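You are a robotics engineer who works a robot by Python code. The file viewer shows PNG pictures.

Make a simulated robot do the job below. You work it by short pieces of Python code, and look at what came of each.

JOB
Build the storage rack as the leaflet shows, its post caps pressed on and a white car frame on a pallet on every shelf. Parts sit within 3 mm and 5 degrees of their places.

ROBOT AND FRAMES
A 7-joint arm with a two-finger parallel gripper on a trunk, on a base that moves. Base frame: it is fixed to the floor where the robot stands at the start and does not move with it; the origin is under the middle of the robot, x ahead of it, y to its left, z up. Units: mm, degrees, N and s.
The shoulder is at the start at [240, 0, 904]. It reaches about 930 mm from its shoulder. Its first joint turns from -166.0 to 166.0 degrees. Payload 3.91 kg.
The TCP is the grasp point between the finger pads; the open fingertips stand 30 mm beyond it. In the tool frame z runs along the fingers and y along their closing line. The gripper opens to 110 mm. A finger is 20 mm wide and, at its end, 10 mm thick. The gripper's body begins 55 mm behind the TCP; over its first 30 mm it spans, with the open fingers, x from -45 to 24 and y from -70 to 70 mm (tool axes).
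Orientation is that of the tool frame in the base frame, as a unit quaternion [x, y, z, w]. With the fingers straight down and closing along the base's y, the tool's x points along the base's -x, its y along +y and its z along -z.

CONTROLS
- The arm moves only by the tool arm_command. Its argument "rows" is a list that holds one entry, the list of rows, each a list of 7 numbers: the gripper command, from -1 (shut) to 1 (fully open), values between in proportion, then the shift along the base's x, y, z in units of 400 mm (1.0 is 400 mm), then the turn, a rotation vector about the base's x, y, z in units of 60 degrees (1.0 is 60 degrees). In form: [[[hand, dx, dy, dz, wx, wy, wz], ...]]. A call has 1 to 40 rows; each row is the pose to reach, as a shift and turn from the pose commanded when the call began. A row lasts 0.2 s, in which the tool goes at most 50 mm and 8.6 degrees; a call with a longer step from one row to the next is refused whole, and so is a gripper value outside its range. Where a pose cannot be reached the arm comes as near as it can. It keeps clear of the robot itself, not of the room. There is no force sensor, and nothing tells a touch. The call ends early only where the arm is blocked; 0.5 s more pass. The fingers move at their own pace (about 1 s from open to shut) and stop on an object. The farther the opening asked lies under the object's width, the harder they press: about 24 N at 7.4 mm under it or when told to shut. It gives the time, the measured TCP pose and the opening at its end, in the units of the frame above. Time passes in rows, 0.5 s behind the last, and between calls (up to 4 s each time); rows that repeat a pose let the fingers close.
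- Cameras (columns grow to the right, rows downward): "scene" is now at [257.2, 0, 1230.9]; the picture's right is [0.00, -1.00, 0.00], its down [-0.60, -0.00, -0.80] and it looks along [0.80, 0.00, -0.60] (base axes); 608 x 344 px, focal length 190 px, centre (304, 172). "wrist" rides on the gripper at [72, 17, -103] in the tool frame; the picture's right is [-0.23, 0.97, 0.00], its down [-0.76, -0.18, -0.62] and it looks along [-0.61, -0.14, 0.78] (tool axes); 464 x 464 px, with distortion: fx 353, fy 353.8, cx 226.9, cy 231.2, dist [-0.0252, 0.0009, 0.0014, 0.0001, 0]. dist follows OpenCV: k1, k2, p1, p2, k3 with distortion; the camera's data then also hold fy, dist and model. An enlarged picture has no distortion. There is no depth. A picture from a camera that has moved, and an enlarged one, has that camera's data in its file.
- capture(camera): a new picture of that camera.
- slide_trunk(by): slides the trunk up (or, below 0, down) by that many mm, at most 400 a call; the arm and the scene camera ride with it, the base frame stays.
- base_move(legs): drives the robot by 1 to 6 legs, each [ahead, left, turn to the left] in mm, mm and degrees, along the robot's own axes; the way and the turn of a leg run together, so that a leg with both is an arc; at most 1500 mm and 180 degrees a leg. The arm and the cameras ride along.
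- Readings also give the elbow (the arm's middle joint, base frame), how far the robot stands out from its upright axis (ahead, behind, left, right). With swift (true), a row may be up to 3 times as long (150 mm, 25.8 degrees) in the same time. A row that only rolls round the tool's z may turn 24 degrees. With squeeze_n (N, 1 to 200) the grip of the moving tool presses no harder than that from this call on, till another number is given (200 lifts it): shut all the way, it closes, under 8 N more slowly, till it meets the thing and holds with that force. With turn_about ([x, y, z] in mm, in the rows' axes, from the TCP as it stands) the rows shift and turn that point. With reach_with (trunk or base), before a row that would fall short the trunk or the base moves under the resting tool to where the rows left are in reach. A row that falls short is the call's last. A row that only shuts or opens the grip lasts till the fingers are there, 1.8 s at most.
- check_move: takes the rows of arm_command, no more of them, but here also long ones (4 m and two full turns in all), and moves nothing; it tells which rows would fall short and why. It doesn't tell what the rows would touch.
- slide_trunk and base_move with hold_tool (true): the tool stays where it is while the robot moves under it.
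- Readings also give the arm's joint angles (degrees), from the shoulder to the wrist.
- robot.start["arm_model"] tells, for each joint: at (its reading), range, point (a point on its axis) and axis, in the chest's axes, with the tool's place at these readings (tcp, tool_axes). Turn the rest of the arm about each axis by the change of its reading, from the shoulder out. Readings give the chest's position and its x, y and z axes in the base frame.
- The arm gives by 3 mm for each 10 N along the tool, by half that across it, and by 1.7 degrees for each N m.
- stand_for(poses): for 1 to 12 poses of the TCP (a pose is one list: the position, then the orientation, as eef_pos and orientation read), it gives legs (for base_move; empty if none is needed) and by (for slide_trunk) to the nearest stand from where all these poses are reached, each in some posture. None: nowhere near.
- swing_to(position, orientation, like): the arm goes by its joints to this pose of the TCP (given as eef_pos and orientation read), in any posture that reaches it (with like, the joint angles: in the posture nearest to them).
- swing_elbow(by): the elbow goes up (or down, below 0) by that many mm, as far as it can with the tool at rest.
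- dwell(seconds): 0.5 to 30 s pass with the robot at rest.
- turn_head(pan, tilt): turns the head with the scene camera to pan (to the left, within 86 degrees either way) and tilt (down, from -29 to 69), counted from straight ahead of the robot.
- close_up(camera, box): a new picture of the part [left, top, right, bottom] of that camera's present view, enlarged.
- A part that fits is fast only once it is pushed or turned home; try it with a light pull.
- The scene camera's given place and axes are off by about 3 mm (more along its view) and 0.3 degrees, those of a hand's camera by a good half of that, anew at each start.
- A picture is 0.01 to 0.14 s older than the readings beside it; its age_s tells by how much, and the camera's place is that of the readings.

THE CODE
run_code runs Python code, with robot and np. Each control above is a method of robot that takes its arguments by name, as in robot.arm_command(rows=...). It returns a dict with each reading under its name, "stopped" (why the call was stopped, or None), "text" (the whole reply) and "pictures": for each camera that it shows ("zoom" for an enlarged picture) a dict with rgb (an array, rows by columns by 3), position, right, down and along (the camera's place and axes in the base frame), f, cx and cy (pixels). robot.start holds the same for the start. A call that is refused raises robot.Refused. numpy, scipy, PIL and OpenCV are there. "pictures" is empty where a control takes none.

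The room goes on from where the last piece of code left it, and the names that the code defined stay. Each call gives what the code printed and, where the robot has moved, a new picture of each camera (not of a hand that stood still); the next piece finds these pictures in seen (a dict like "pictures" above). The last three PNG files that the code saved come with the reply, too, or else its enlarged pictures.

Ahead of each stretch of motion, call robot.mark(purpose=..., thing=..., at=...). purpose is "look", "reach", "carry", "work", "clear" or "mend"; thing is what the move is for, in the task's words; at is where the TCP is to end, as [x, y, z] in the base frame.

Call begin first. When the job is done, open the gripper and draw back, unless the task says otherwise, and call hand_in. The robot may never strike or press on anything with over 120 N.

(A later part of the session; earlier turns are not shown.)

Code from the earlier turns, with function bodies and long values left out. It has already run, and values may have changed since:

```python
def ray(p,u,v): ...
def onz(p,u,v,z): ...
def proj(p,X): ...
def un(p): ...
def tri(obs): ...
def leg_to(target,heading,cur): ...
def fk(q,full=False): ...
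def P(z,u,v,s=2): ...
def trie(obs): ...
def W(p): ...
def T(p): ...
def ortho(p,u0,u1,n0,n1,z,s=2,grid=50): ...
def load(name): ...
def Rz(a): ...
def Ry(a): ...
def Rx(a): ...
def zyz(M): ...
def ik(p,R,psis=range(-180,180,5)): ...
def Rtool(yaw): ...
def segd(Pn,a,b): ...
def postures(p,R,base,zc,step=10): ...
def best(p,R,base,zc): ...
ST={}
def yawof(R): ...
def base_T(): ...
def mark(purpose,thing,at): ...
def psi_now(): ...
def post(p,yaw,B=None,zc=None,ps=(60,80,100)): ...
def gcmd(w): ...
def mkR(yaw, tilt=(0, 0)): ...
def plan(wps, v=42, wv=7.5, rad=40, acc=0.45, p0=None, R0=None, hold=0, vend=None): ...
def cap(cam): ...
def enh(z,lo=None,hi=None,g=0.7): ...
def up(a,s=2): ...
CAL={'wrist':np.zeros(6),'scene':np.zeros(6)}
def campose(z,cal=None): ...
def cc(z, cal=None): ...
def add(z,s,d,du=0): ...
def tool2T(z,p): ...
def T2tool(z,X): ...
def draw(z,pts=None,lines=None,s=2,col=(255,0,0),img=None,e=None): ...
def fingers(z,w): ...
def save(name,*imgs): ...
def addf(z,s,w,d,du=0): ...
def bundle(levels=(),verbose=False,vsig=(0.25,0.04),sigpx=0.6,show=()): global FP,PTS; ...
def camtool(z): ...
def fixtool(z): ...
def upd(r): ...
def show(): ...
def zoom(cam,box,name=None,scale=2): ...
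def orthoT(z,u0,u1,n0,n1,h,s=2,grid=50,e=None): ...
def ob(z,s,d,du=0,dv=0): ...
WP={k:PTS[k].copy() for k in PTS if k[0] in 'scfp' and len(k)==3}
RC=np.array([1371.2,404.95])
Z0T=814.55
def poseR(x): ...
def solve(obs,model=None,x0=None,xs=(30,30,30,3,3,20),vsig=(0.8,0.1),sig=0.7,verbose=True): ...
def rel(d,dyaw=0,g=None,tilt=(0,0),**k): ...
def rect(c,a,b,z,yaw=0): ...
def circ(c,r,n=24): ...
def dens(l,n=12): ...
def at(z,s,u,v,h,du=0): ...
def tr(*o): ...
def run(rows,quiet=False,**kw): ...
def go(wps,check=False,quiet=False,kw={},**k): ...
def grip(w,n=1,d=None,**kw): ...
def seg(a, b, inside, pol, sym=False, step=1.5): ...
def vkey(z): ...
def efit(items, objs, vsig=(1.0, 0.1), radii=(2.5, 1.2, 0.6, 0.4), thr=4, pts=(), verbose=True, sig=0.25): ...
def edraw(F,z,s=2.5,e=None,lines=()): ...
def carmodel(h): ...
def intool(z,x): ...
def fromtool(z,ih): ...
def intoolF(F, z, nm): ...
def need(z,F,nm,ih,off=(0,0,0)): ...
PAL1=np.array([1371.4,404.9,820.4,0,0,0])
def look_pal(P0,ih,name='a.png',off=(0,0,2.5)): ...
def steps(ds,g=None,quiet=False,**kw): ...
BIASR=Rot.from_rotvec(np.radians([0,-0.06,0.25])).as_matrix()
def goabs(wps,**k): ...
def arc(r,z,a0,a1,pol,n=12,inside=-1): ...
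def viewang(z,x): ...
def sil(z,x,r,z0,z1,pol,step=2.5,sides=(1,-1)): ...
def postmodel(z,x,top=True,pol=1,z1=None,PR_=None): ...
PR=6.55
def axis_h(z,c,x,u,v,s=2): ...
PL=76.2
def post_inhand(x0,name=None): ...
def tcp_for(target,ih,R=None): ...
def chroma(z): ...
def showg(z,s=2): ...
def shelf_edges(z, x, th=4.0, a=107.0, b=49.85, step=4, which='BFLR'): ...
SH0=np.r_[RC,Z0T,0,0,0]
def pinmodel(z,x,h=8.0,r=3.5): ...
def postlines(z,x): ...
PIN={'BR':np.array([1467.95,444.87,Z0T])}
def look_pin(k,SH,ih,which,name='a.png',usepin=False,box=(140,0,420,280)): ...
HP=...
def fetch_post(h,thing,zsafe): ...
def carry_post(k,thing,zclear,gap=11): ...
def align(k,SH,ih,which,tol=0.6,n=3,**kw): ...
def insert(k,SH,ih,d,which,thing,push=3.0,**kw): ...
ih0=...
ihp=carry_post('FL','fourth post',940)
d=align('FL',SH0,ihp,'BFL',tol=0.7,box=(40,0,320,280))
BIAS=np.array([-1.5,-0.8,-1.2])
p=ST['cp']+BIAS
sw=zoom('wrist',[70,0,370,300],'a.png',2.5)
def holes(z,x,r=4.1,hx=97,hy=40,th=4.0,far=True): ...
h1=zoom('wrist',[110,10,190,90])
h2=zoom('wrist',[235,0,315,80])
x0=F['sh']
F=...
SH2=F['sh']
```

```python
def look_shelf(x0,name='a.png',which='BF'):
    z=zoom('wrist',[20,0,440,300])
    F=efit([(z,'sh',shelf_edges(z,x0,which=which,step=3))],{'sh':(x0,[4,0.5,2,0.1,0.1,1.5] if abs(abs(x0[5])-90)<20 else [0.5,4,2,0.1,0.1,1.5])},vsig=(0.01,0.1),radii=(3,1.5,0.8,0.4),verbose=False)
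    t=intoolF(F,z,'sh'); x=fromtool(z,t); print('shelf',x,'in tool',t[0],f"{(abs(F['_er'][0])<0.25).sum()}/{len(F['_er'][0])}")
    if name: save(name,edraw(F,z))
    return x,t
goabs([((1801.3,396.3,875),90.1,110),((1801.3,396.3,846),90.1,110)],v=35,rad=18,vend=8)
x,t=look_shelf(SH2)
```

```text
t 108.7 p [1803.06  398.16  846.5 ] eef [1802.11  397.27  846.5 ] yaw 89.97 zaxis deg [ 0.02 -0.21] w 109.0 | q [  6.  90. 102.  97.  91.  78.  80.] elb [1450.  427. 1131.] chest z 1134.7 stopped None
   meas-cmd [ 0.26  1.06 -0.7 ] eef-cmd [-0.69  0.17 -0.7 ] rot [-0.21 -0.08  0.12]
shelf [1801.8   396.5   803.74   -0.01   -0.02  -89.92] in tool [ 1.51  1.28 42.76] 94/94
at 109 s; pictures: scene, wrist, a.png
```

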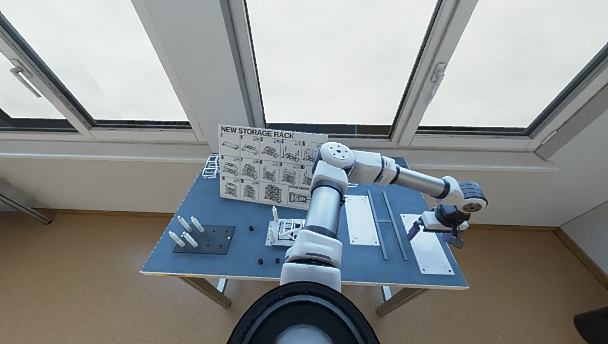

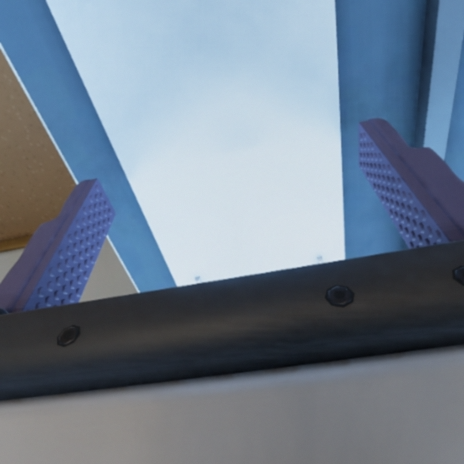

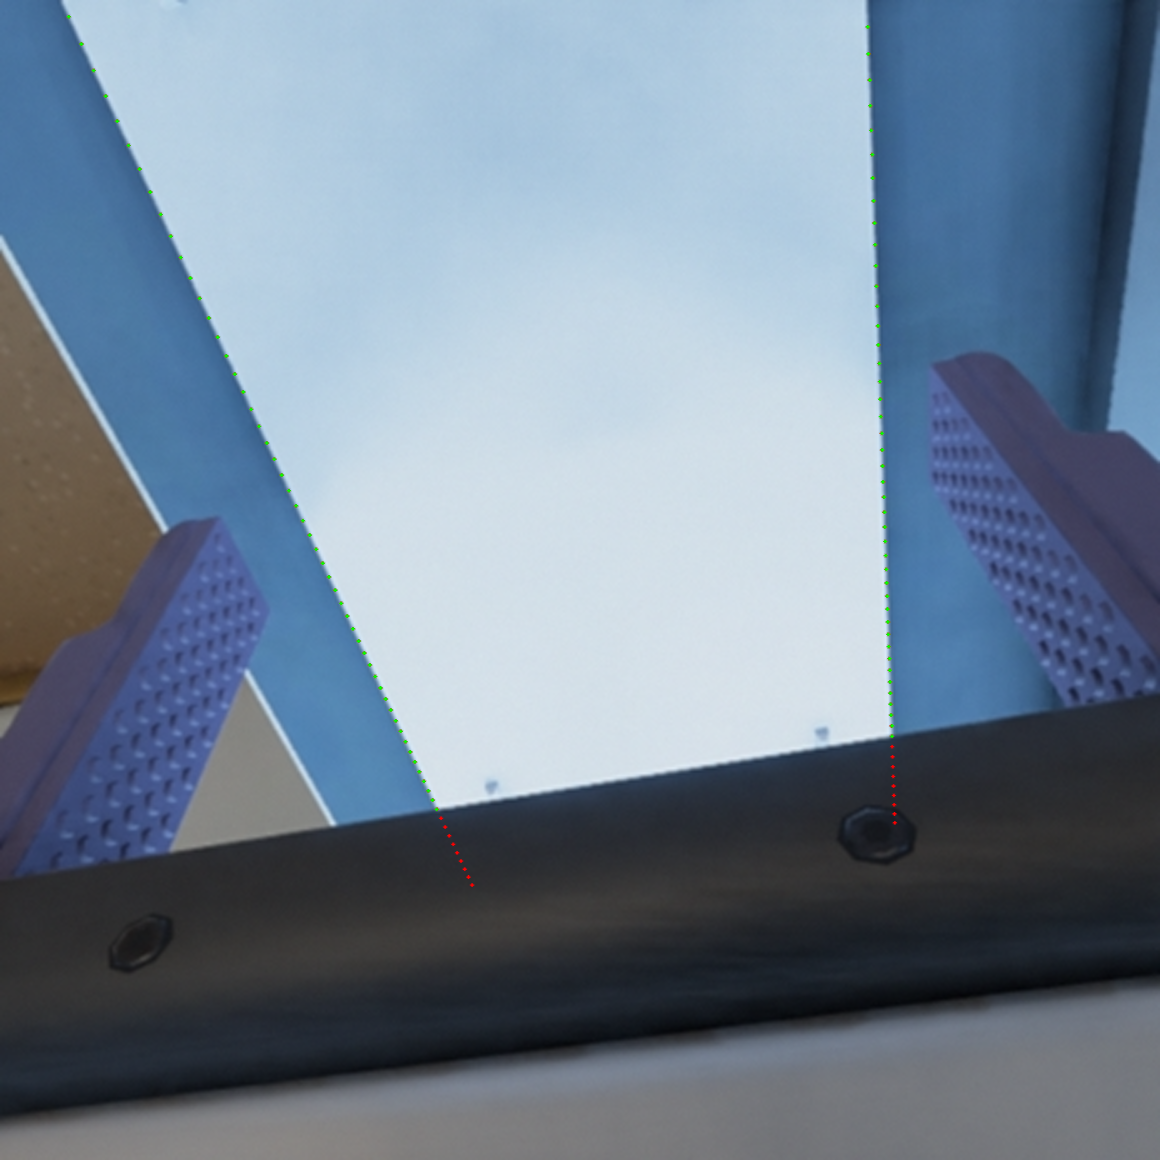

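```python
steps([(-0.9,-1,-5),(-0.9,-1,-11),(-0.9,-1,-15),(-0.9,-1,-16.5)])
x,t=look_shelf(x)
if 25.6<t[0][2]<27.0:
    grip(88); x,ihs=look_shelf(x)
```

```text
t 109.7 p [1800.89  396.95  829.18] eef [1799.62  395.22  829.7 ] yaw 89.93 zaxis deg [ 0.05 -0.07] w 109.0 | q [  6.  89. 103.  97.  92.  77.  80.] elb [1450.  425. 1120.] chest z 1134.7 stopped None
   meas-cmd [-1.01  0.85 -1.52] eef-cmd [-2.28 -0.88 -1.  ] rot [-0.07 -0.11  0.08]
shelf [1801.69  396.6   802.57    0.08   -0.01  -89.97] in tool [ 0.32 -0.78 26.61] 82/82
grip 88 -> 99.1 None [1800.85  396.99  829.2 ]
shelf [1800.9   396.63  802.6     0.11   -0.01  -89.97] in tool [ 0.33 -0.   26.6 ] 82/83
at 111 s; pictures: scene, wrist, a.png
```

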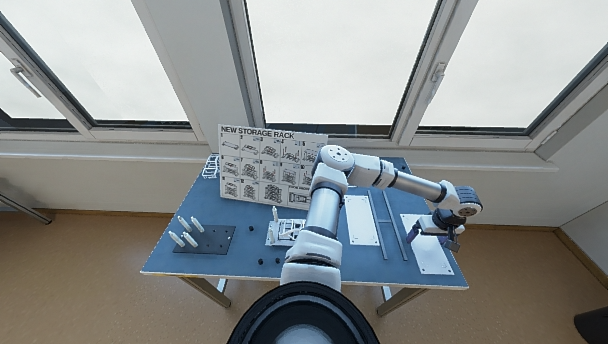

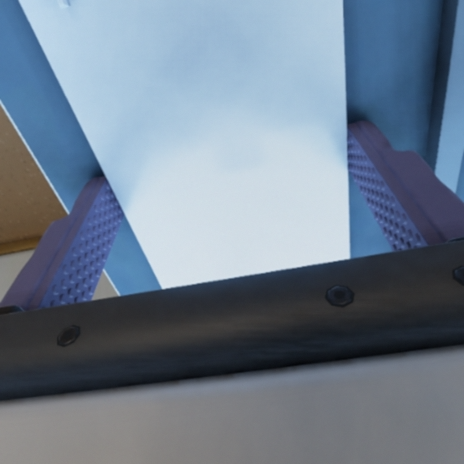

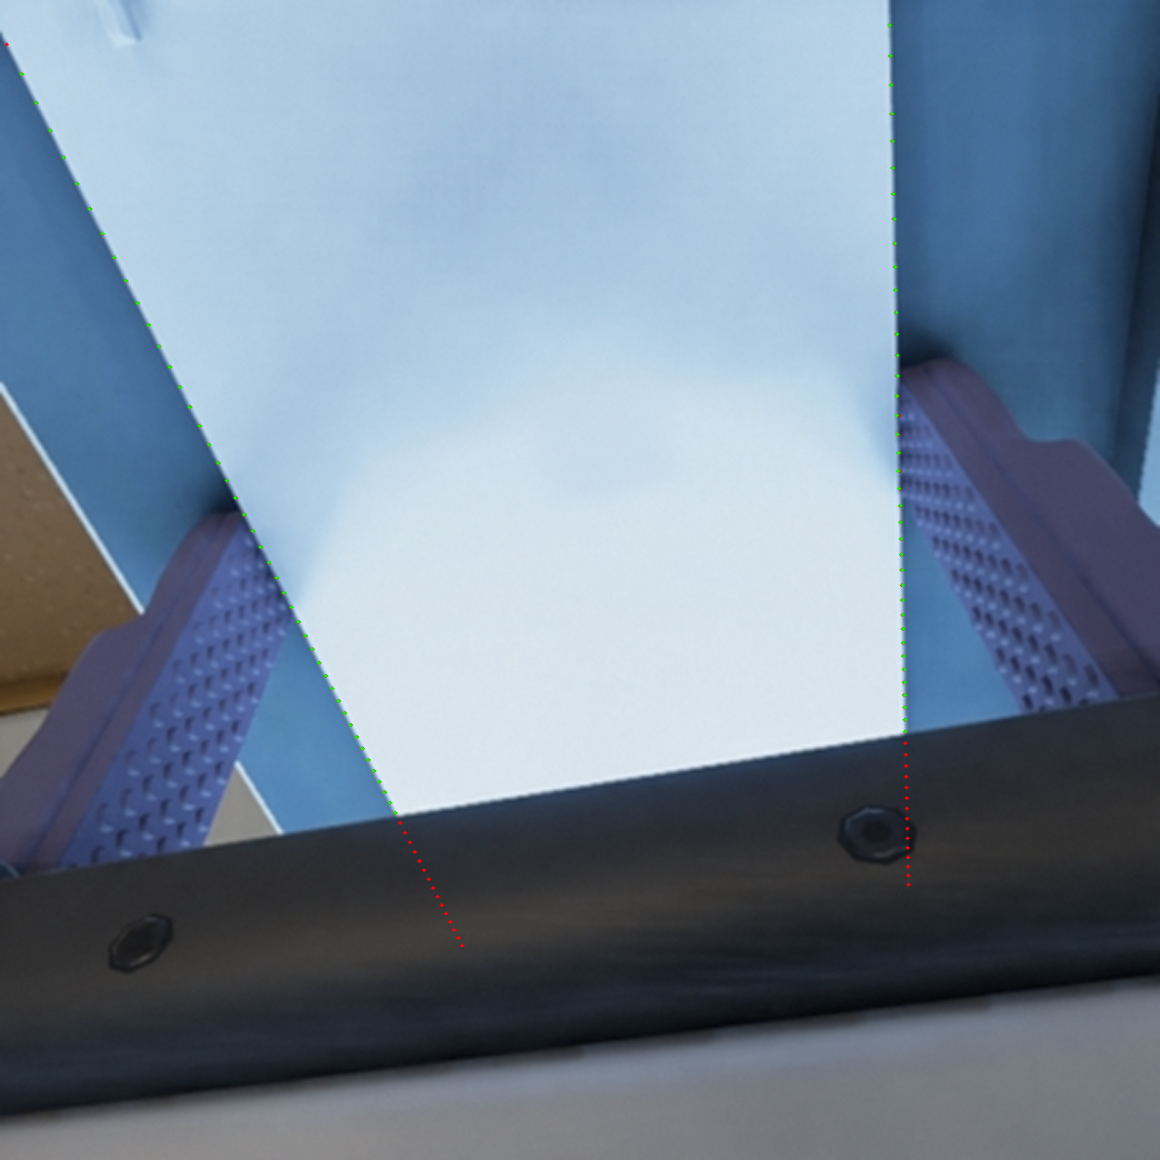

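```python
Z1T=Z0T+PL+4.0; print(Z1T)
mark('carry','first shelf',[RC[0],RC[1],Z1T+26.6]); p=ST['cp']+BIAS
goabs([((p[0],p[1],950),BIASR@ST['cR'],88),((1560,402,980),140,88),((RC[0]-0.3,RC[1],982),180,88),((RC[0]-0.3,RC[1],947.5),180,88)],v=38,wv=6.5,rad=[70,90,18],check=True,vend=5)
zs=zoom('scene',[250,195,356,255],'b.png',3)
x,ihs2=look_shelf(fromtool(cap('wrist'),ihs))
```

```text
894.75
t 115.2 p [1370.33  405.3   946.44] eef [1371.62  405.21  949.3 ] yaw 179.64 zaxis deg [-0.11 -0.2 ] w 99.4 | q [-69. 102.  91. 135.  82.  81.  28.] elb [1072.  210. 1210.] chest z 1131.6 stopped None
   meas-cmd [-2.07 -0.45 -2.26] eef-cmd [-0.78 -0.54  0.6 ] rot [-0.14  0.11 -0.11]
shelf [1370.57  405.26  919.87   -0.29    0.32   -0.29] in tool [ 0.29 -0.05 26.57] 81/83
at 115 s; pictures: scene, wrist, b.png, a.png
```

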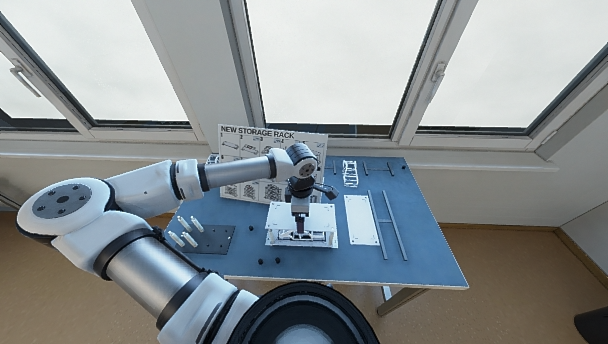

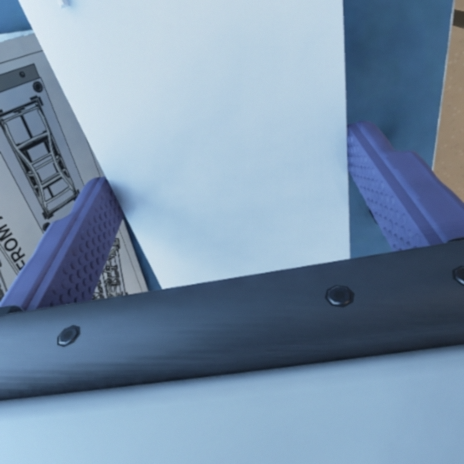

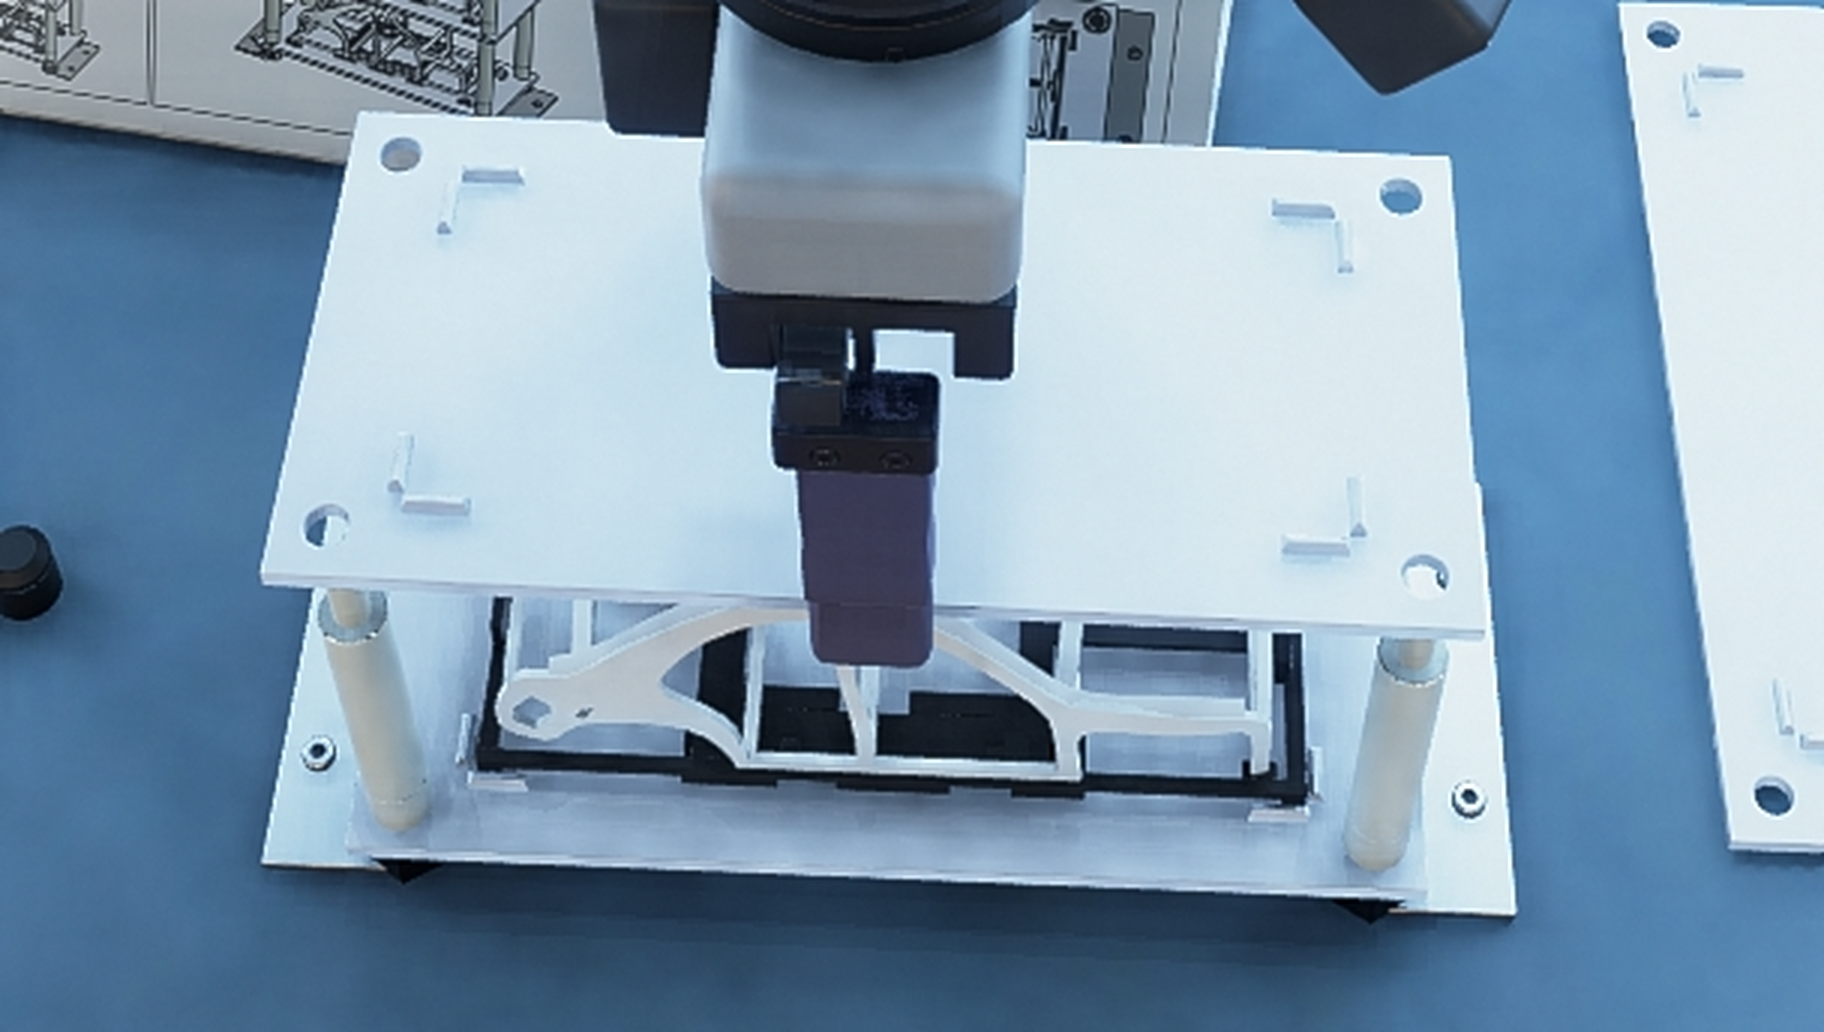

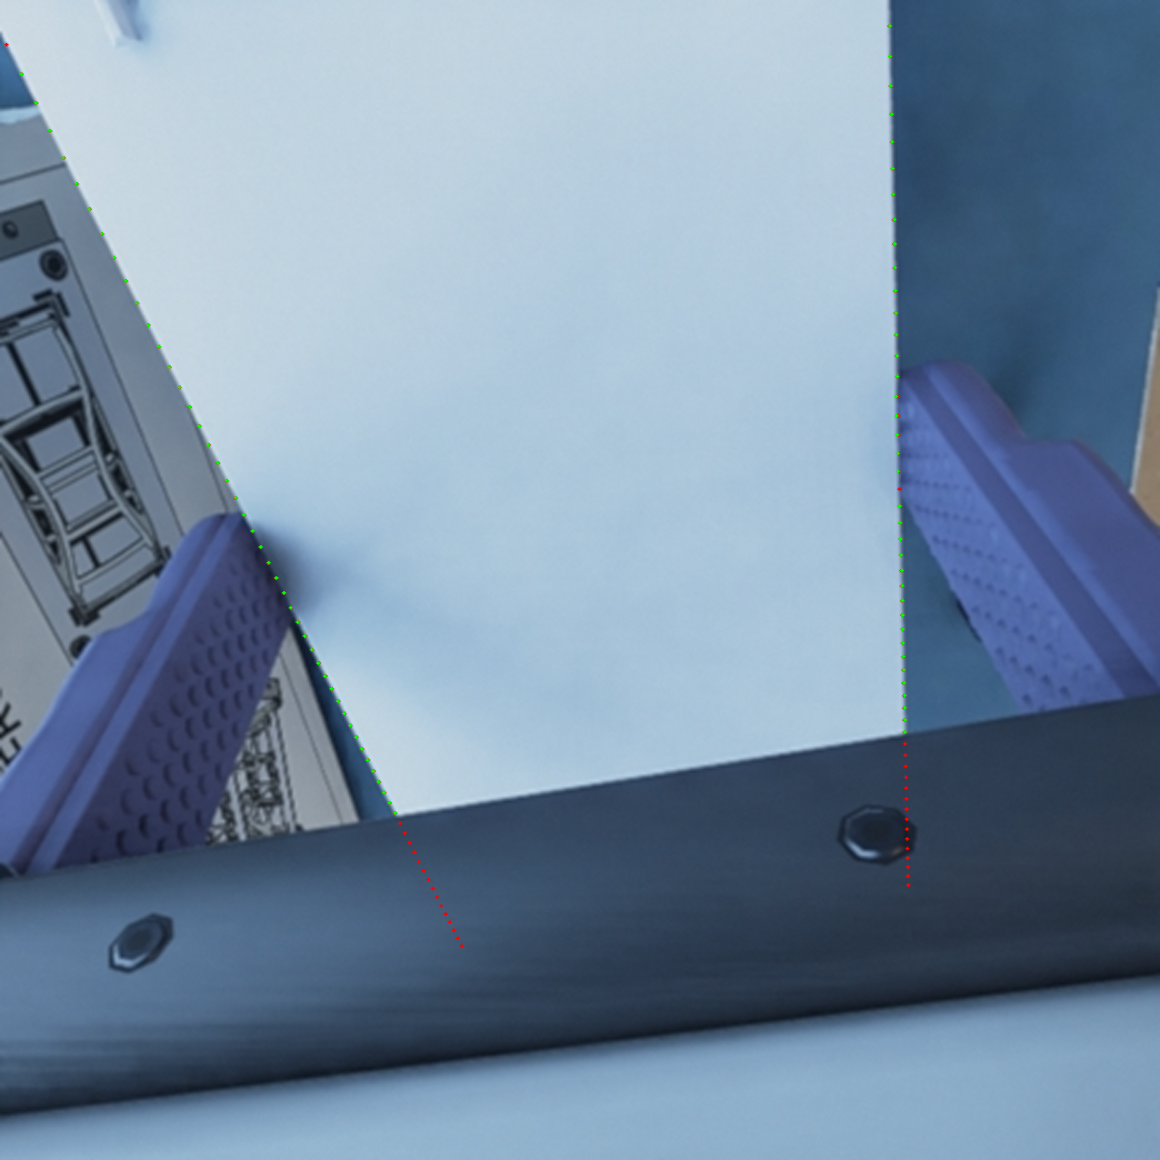

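```python
import inspect
save('a.png',up(enh(zs),3)) if False else None
```

```text
at 115 s; pictures: none, as the robot has not moved
```

```python
print(WP); print(CAL); print(PIN,HP,SH0,PAL1); print(ihs,ihs2,ih0)
save('a.png',up(enh(zs),3))
```

```text
{'cBL': array([1263.91,  454.41,  814.56]), 'cBR': array([1477.9 ,  454.66,  814.57]), 'cFL': array([1265.09,  354.83,  814.56]), 'cFR': array([1478.07,  355.09,  814.55]), 'fLB': array([1245.15,  451.66,  801.92]), 'fLF': array([1245.73,  356.1 ,  801.93]), 'fRB': array([1497.05,  452.21,  801.93]), 'fRF': array([1496.93,  356.76,  801.94]), 'pBL': array([1274.2 ,  444.95,  824.88]), 'pBR': array([1468.2 ,  444.95,  824.88]), 'pFL': array([1274.2 ,  364.95,  824.88]), 'pFR': array([1468.2 ,  364.95,  824.88]), 'sLB': array([1253.06,  429.24,  803.67]), 'sLF': array([1253.14,  379.45,  803.67]), 'sRB': array([1489.06,  429.54,  803.66]), 'sRF': array([1489.06,  379.79,  803.67]), 'bBL': array([1274.2 ,  444.95,  814.55]), 'bBR': array([1468.2 ,  444.95,  814.55]), 'bFL': array([1274.2 ,  364.95,  814.55]), 'bFR': array([1468.2 ,  364.95,  814.55])}
{'wrist': array([ 0.59,  0.48,  0.23,  0.05, -0.06, -0.23]), 'scene': array([ 2.12,  2.22, -1.28, -0.02, -0.01,  0.31])}
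{'BR': array([1468.  ,  444.9 ,  814.55]), 'BL': array([1273.65,  444.75,  814.55]), 'FL': array([1273.82,  365.08,  814.55]), 'FR': array([1468.  ,  365.  ,  814.55])} {'B4': (1095.7, 400.2), 'F4': (1095.8, 345.2), 'B3': (1050.7, 400.2), 'F3': (1050.8, 345.2), 'B2': (1005.7, 400.2), 'F2': (1005.8, 345.2), 'B1': (960.7, 400.2), 'F1': (960.8, 345.2)} [1371.2   404.95  814.55    0.      0.      0.  ] [1371.4  404.9  820.4    0.     0.     0. ]
(array([ 0.33, -0.  , 26.6 ]), array([[ 1., -0.,  0.],
       [-0., -1., -0.],
       [ 0.,  0., -1.]])) (array([ 0.29, -0.05, 26.57]), array([[ 1., -0.,  0.],
       [-0., -1., -0.],
       [ 0.,  0., -1.]])) (array([-0.47,  0.67, 74.29]), array([[ 1.  , -0.01,  0.  ],
       [-0.01, -1.  , -0.  ],
       [ 0.  ,  0.  , -1.  ]]))
at 115 s; pictures: a.png
```

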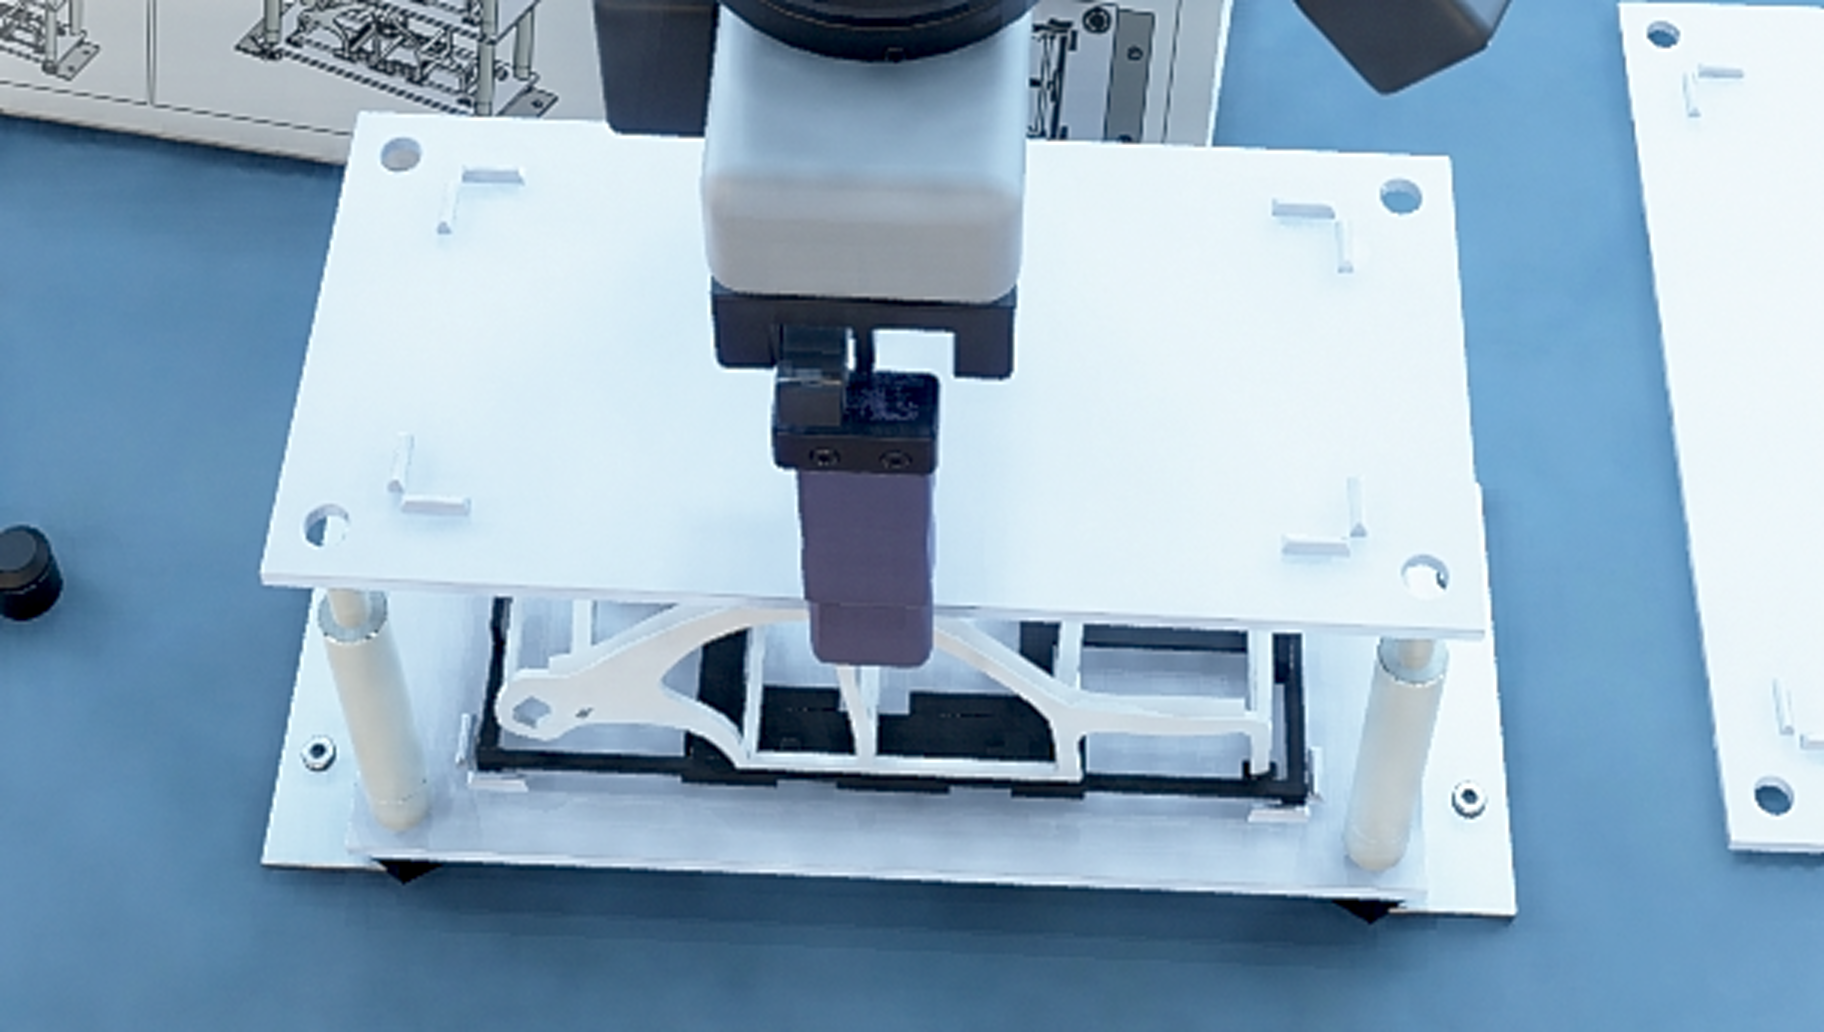

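```python
def s3(u,v,s=3): return (u+0.5)/s-0.5,(v+0.5)/s-0.5
x0=np.array([1370.6,405.3,920.3,0,0,-0.3])
pFL=np.r_[PIN['FL'],0,0,0]; pFR=np.r_[PIN['FR'],0,0,0]
zsc=chroma(zs)
def postm(z,x): return sil(z,x,PR,8,PL-4,1,2.5)
items=[(zs,'sh',shelf_edges(zs,x0,step=3)+holes(zs,x0,r=3.95)),(zsc,'FL',postm(zs,pFL)),(zsc,'FR',postm(zs,pFR))]
pts=[(zs,'W',WP['sLF'],*s3(318,751)),(zs,'W',WP['sRF'],*s3(1469,799)),(zs,'W',WP['fLF'],*s3(262,862)),(zs,'W',WP['fRF'],*s3(1516,912))]
F=efit(items,{'sh':(x0,[2,2,0.7,0.2,0.2,0.5]),'FL':(pFL,[0.2,0.2,0.01,0.1,0.1,0.01]),'FR':(pFR,[0.2,0.2,0.01,0.1,0.1,0.01])},vsig=(1.5,0.15),pts=pts)
c=F['_cam'](zs)
L=[circ(PIN[k]+[0,0,PL],PR) for k in ('FL','FR')]+[circ(PIN[k]+[0,0,PL],3.5) for k in ('FL','FR')]+[circ(PIN[k],PR) for k in ('FL','FR')]
save('a.png',edraw(F,zs,3,lines=L))
zw=cap('wrist'); save('b.png',up(zw['rgb'],2))
```

```text
sh [1370.27  404.35  921.28   -0.11    0.13   -0.28] sd [0.2  0.31 0.52 0.1  0.11 0.1 ]
FL [1274.15  365.23  814.55   -0.04    0.08    0.  ] sd [0.16 0.19 0.01 0.1  0.09 0.01]
FR [1467.64  365.09  814.55   -0.01   -0.05   -0.  ] sd [0.16 0.2  0.01 0.1  0.1  0.01]
 views [('scene', [-0.59, 0.87, -0.78, 0.03, 0.01, -0.06])]
 edges [('scene', 'sh', '216/224/306', 0.05), ('scene', 'FL', '22/27/50', 0.11), ('scene', 'FR', '4/23/50', 1.04)] pts [0.9, 1.2, 0.4, 0.5]
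at 115 s; pictures: a.png, b.png
```

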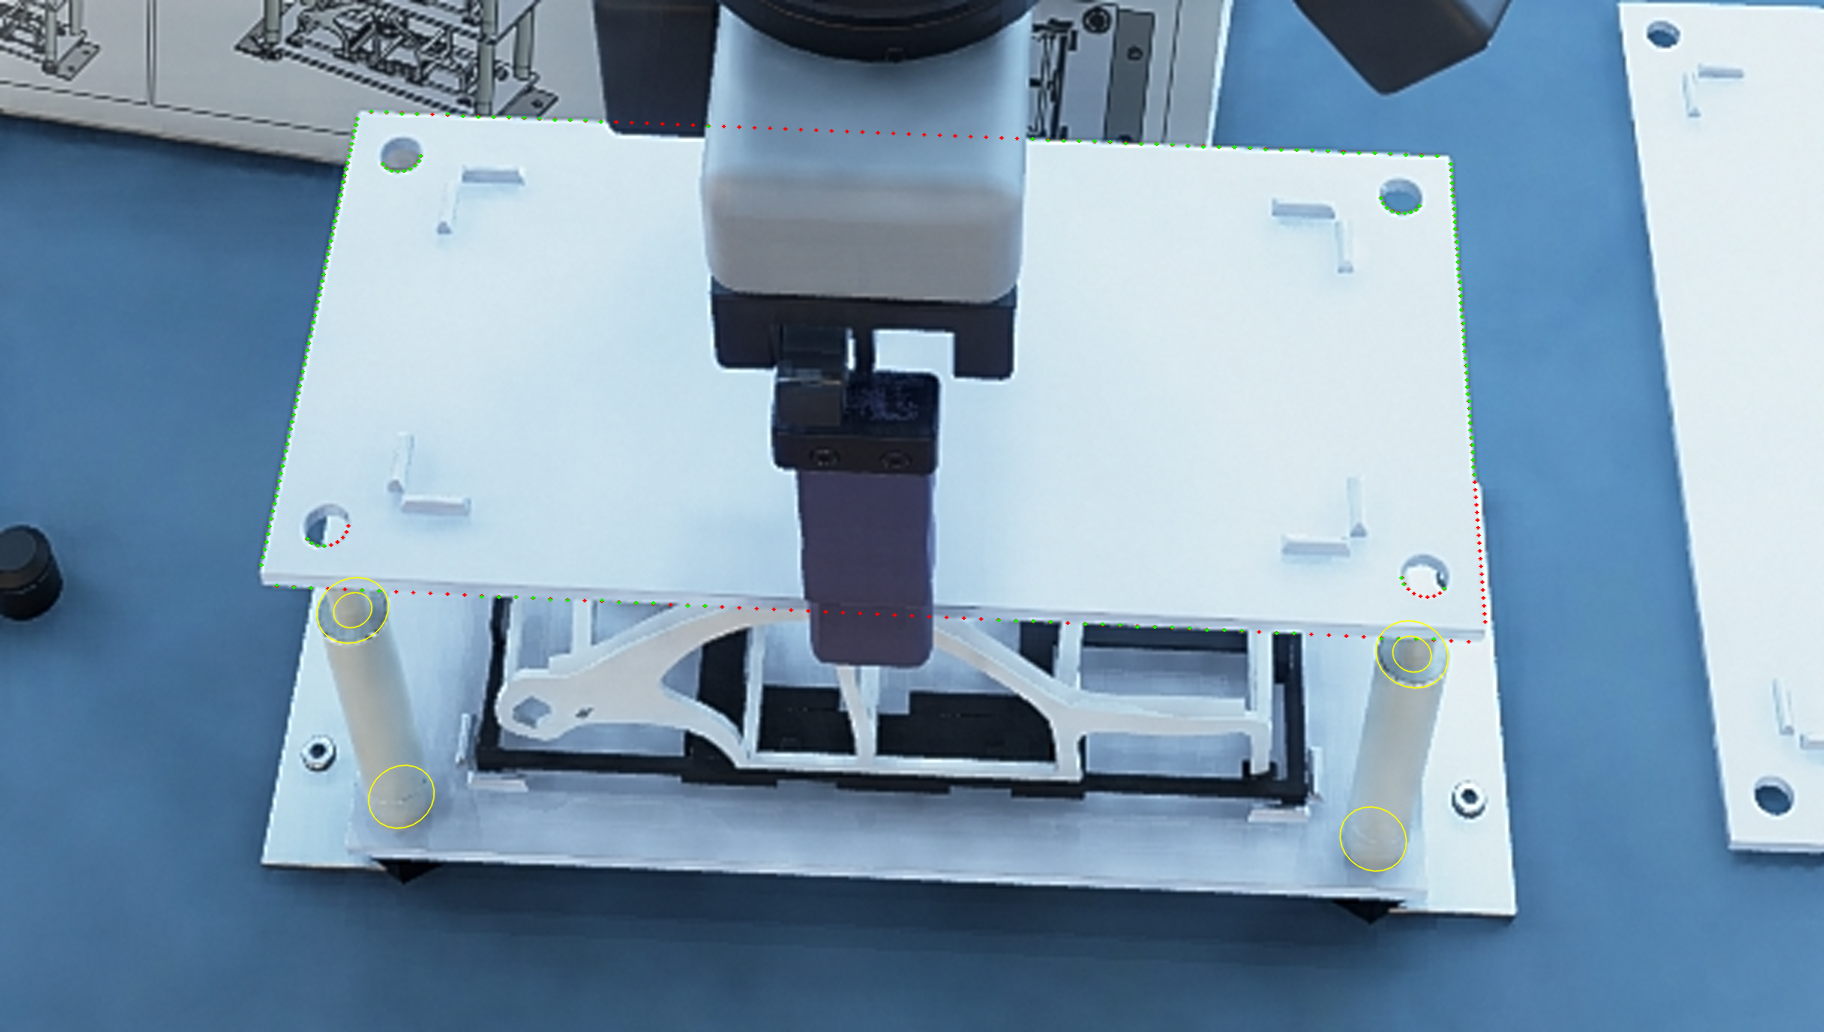

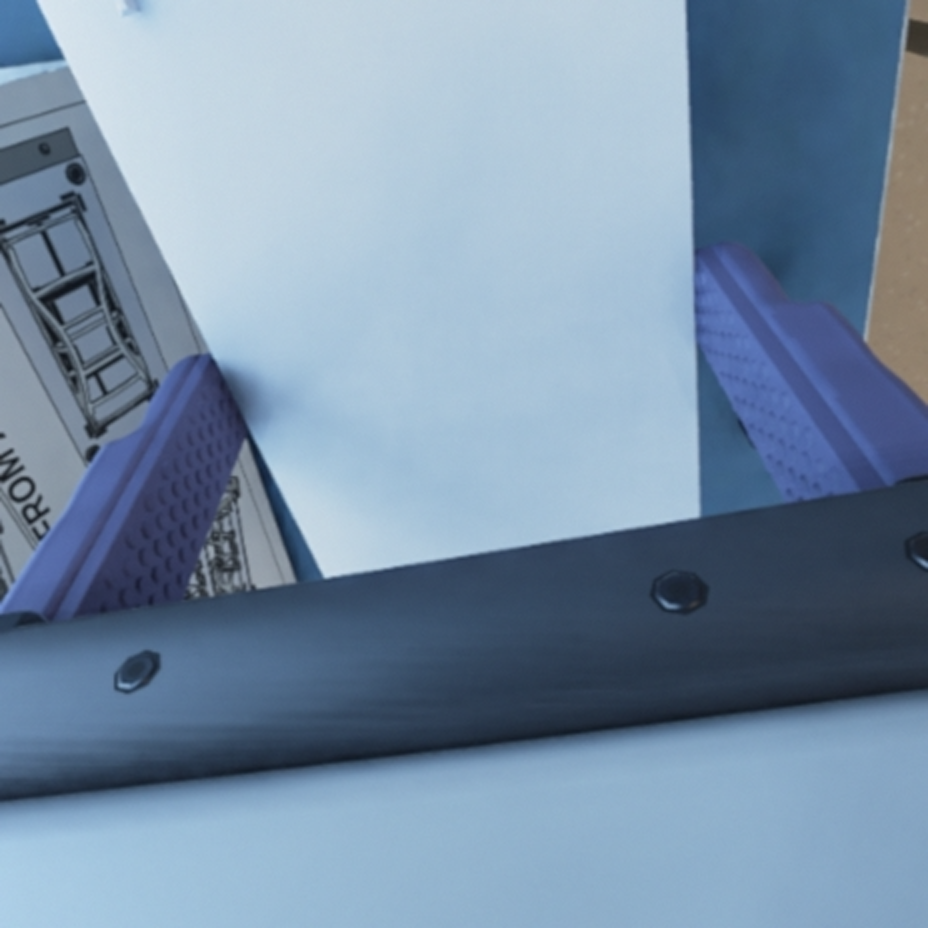

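```python
def fit_held_shelf(z,x0,Zs=Z0T,name='a.png'):
    pFL=np.r_[PIN['FL'][:2],Zs,0,0,0]; zc_=chroma(z)
    items=[(z,'sh',shelf_edges(z,x0,step=3)+holes(z,x0,r=3.95))]
    return items
steps([(0.5,0.45,-3.3,0.25),(0.6,0.5,-6.6,0.25),(0.6,0.5,-9.3,0.25)])
zs2=zoom('scene',[250,195,356,255])
x0=np.array([1370.9,404.9,912,0,0,0])
pts=[(zs2,'W',WP['sLF'],*s3(318,751)),(zs2,'W',WP['sRF'],*s3(1469,799)),(zs2,'W',WP['fLF'],*s3(262,862)),(zs2,'W',WP['fRF'],*s3(1516,912))]
F=efit([(zs2,'sh',shelf_edges(zs2,x0,step=3)+holes(zs2,x0,r=3.95))],{'sh':(x0,[2,2,0.7,0.2,0.2,0.5])},vsig=(1.5,0.15),pts=pts)
L=[circ(PIN[k]+[0,0,PL+14],2.5) for k in PIN]+[circ(PIN[k]+[0,0,PL],PR) for k in ('FL','FR')]+[circ(PIN[k],PR) for k in ('FL','FR')]
save('a.png',edraw(F,zs2,3,lines=L))
```

```text
t 116.1 p [1371.85  405.67  938.4 ] eef [1372.33  406.14  938.5 ] yaw -179.89 zaxis deg [ 0.01 -0.16] w 99.4 | q [-68. 102.  93. 135.  84.  80.  27.] elb [1072.  215. 1203.] chest z 1131.6 stopped None
   meas-cmd [-1.15 -0.58 -1.  ] eef-cmd [-0.67 -0.11 -0.9 ] rot [-0.1  -0.01  0.11]
sh [1371.6   406.15  911.87   -0.09    0.11    0.22] sd [0.29 0.36 0.56 0.1  0.11 0.1 ]
 views [('scene', [-0.47, 0.43, -0.32, 0.01, 0.01, -0.03])]
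 edges [('scene', 'sh', '216/241/306', 0.06)] pts [0.3, 0.7, 0.4, 0.7]
at 116 s; pictures: scene, wrist, a.png
```

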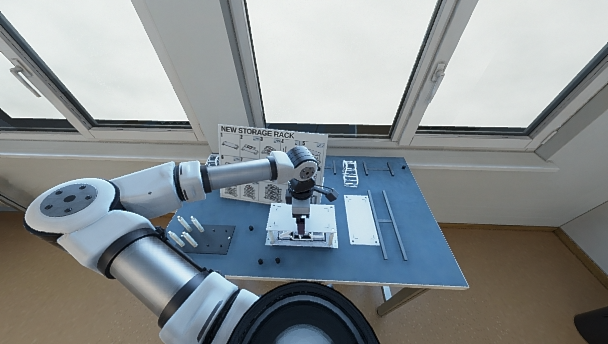

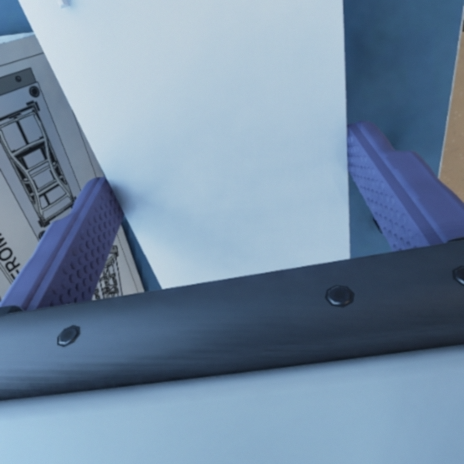

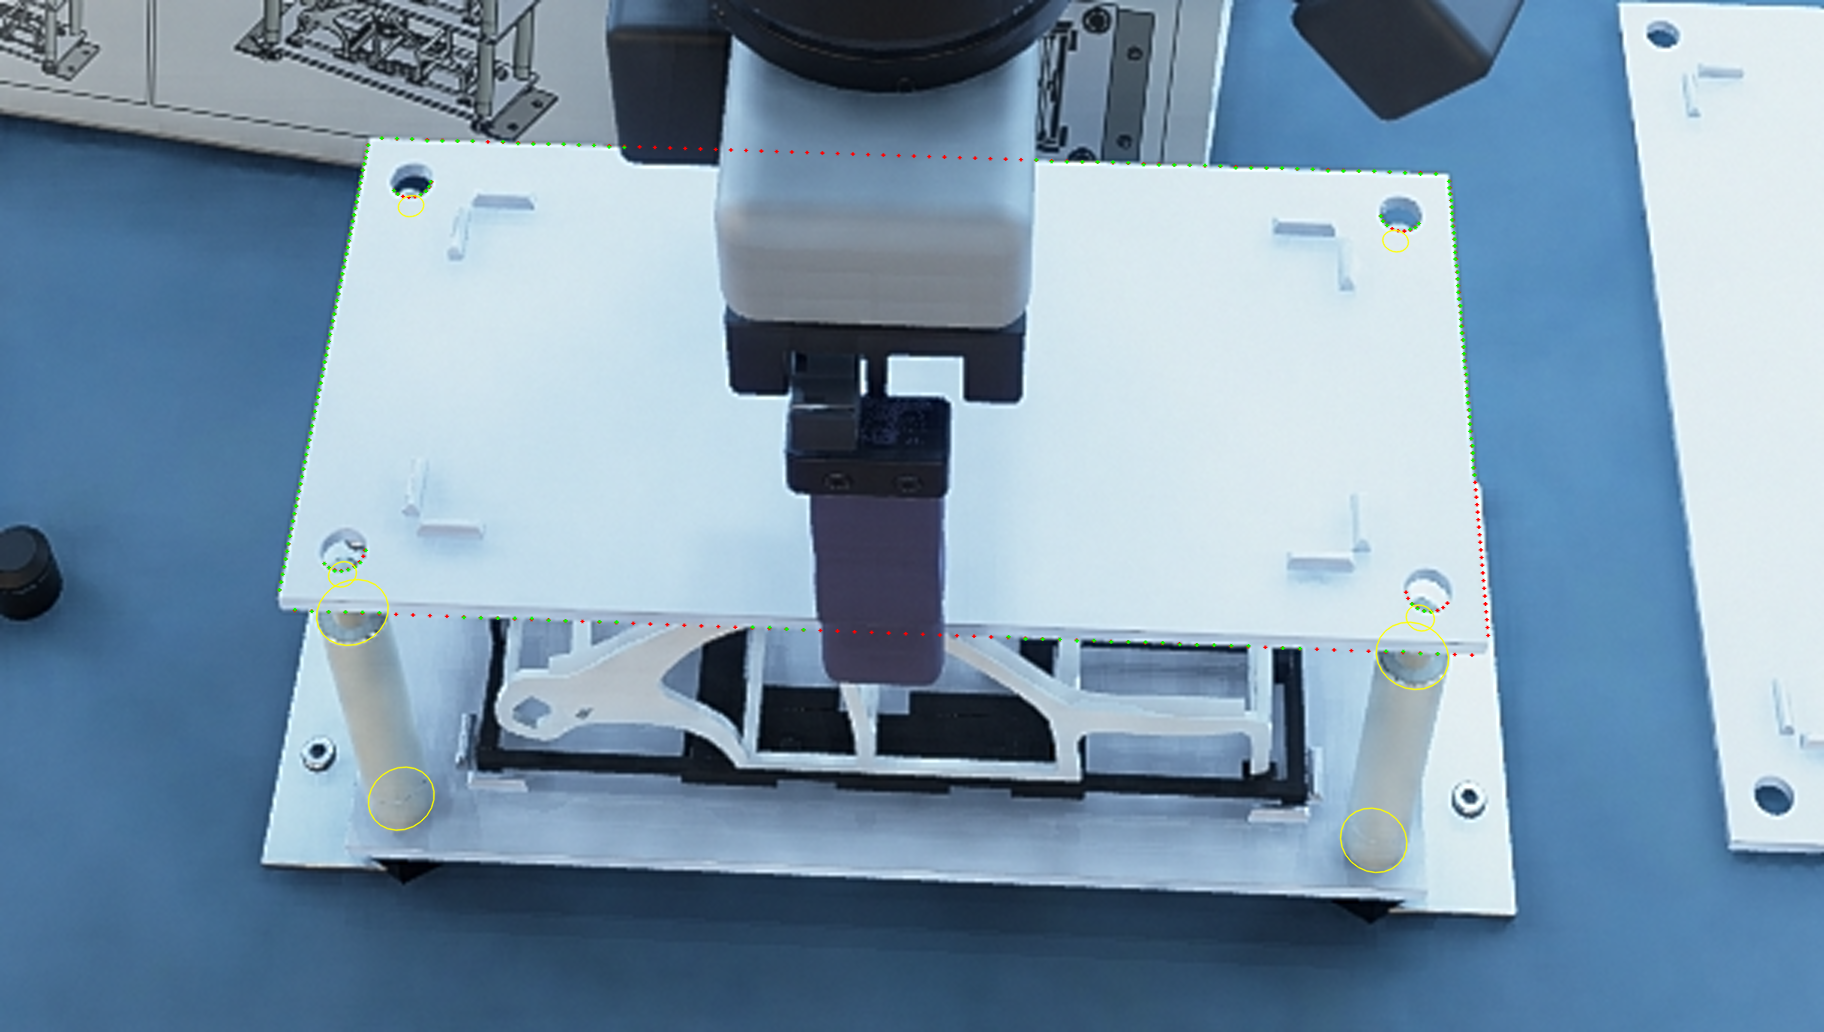

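```python
def chk_shelf(x0,box=(250,195,356,255),zt=Z0T,extra=()):
    z=zoom('scene',box)
    pts=[(z,'W',WP[k],*s3(*uv)) for k,uv in SCR]
    F=efit([(z,'sh',shelf_edges(z,x0,step=3)+holes(z,x0,r=3.95))],{'sh':(x0,[2,2,1.0,0.4,0.4,0.5])},vsig=(1.5,0.15),pts=pts)
    L=[circ(np.r_[PIN[k][:2],zt]+[0,0,PL+14],2.5) for k in PIN]
    save('a.png',edraw(F,z,3,lines=L)); return F,z
SCR=[('sLF',(318,751)),('sRF',(1469,799)),('fLF',(262,862)),('fRF',(1516,912))]
steps([(-0.5,-0.7,-2,-0.15),(-0.5,-0.7,-4.5,-0.15),(-0.5,-0.7,-7.5,-0.15)])
F,z=chk_shelf(np.array([1371,405.2,904.4,0,0,0]))
```

```text
t 117.0 p [1370.39  406.01  931.1 ] eef [1371.17  404.22  930.5 ] yaw -179.88 zaxis deg [0.54 0.09] w 99.6 | q [-69. 101.  94. 135.  85.  79.  27.] elb [1071.  213. 1200.] chest z 1131.6 stopped None
   meas-cmd [-2.11  0.46 -0.8 ] eef-cmd [-1.33 -1.33 -1.4 ] rot [ 0.15 -0.54  0.27]
sh [1371.35  405.4   904.27   -0.05   -3.52    0.45] sd [0.29 0.4  0.68 0.12 0.14 0.11]
 views [('scene', [1.99, 0.42, 0.06, -0.01, -0.14, 0.12])]
 edges [('scene', 'sh', '225/234/306', 0.08)] pts [0.2, 1.0, 0.8, 0.4]
at 117 s; pictures: scene, wrist, a.png
```

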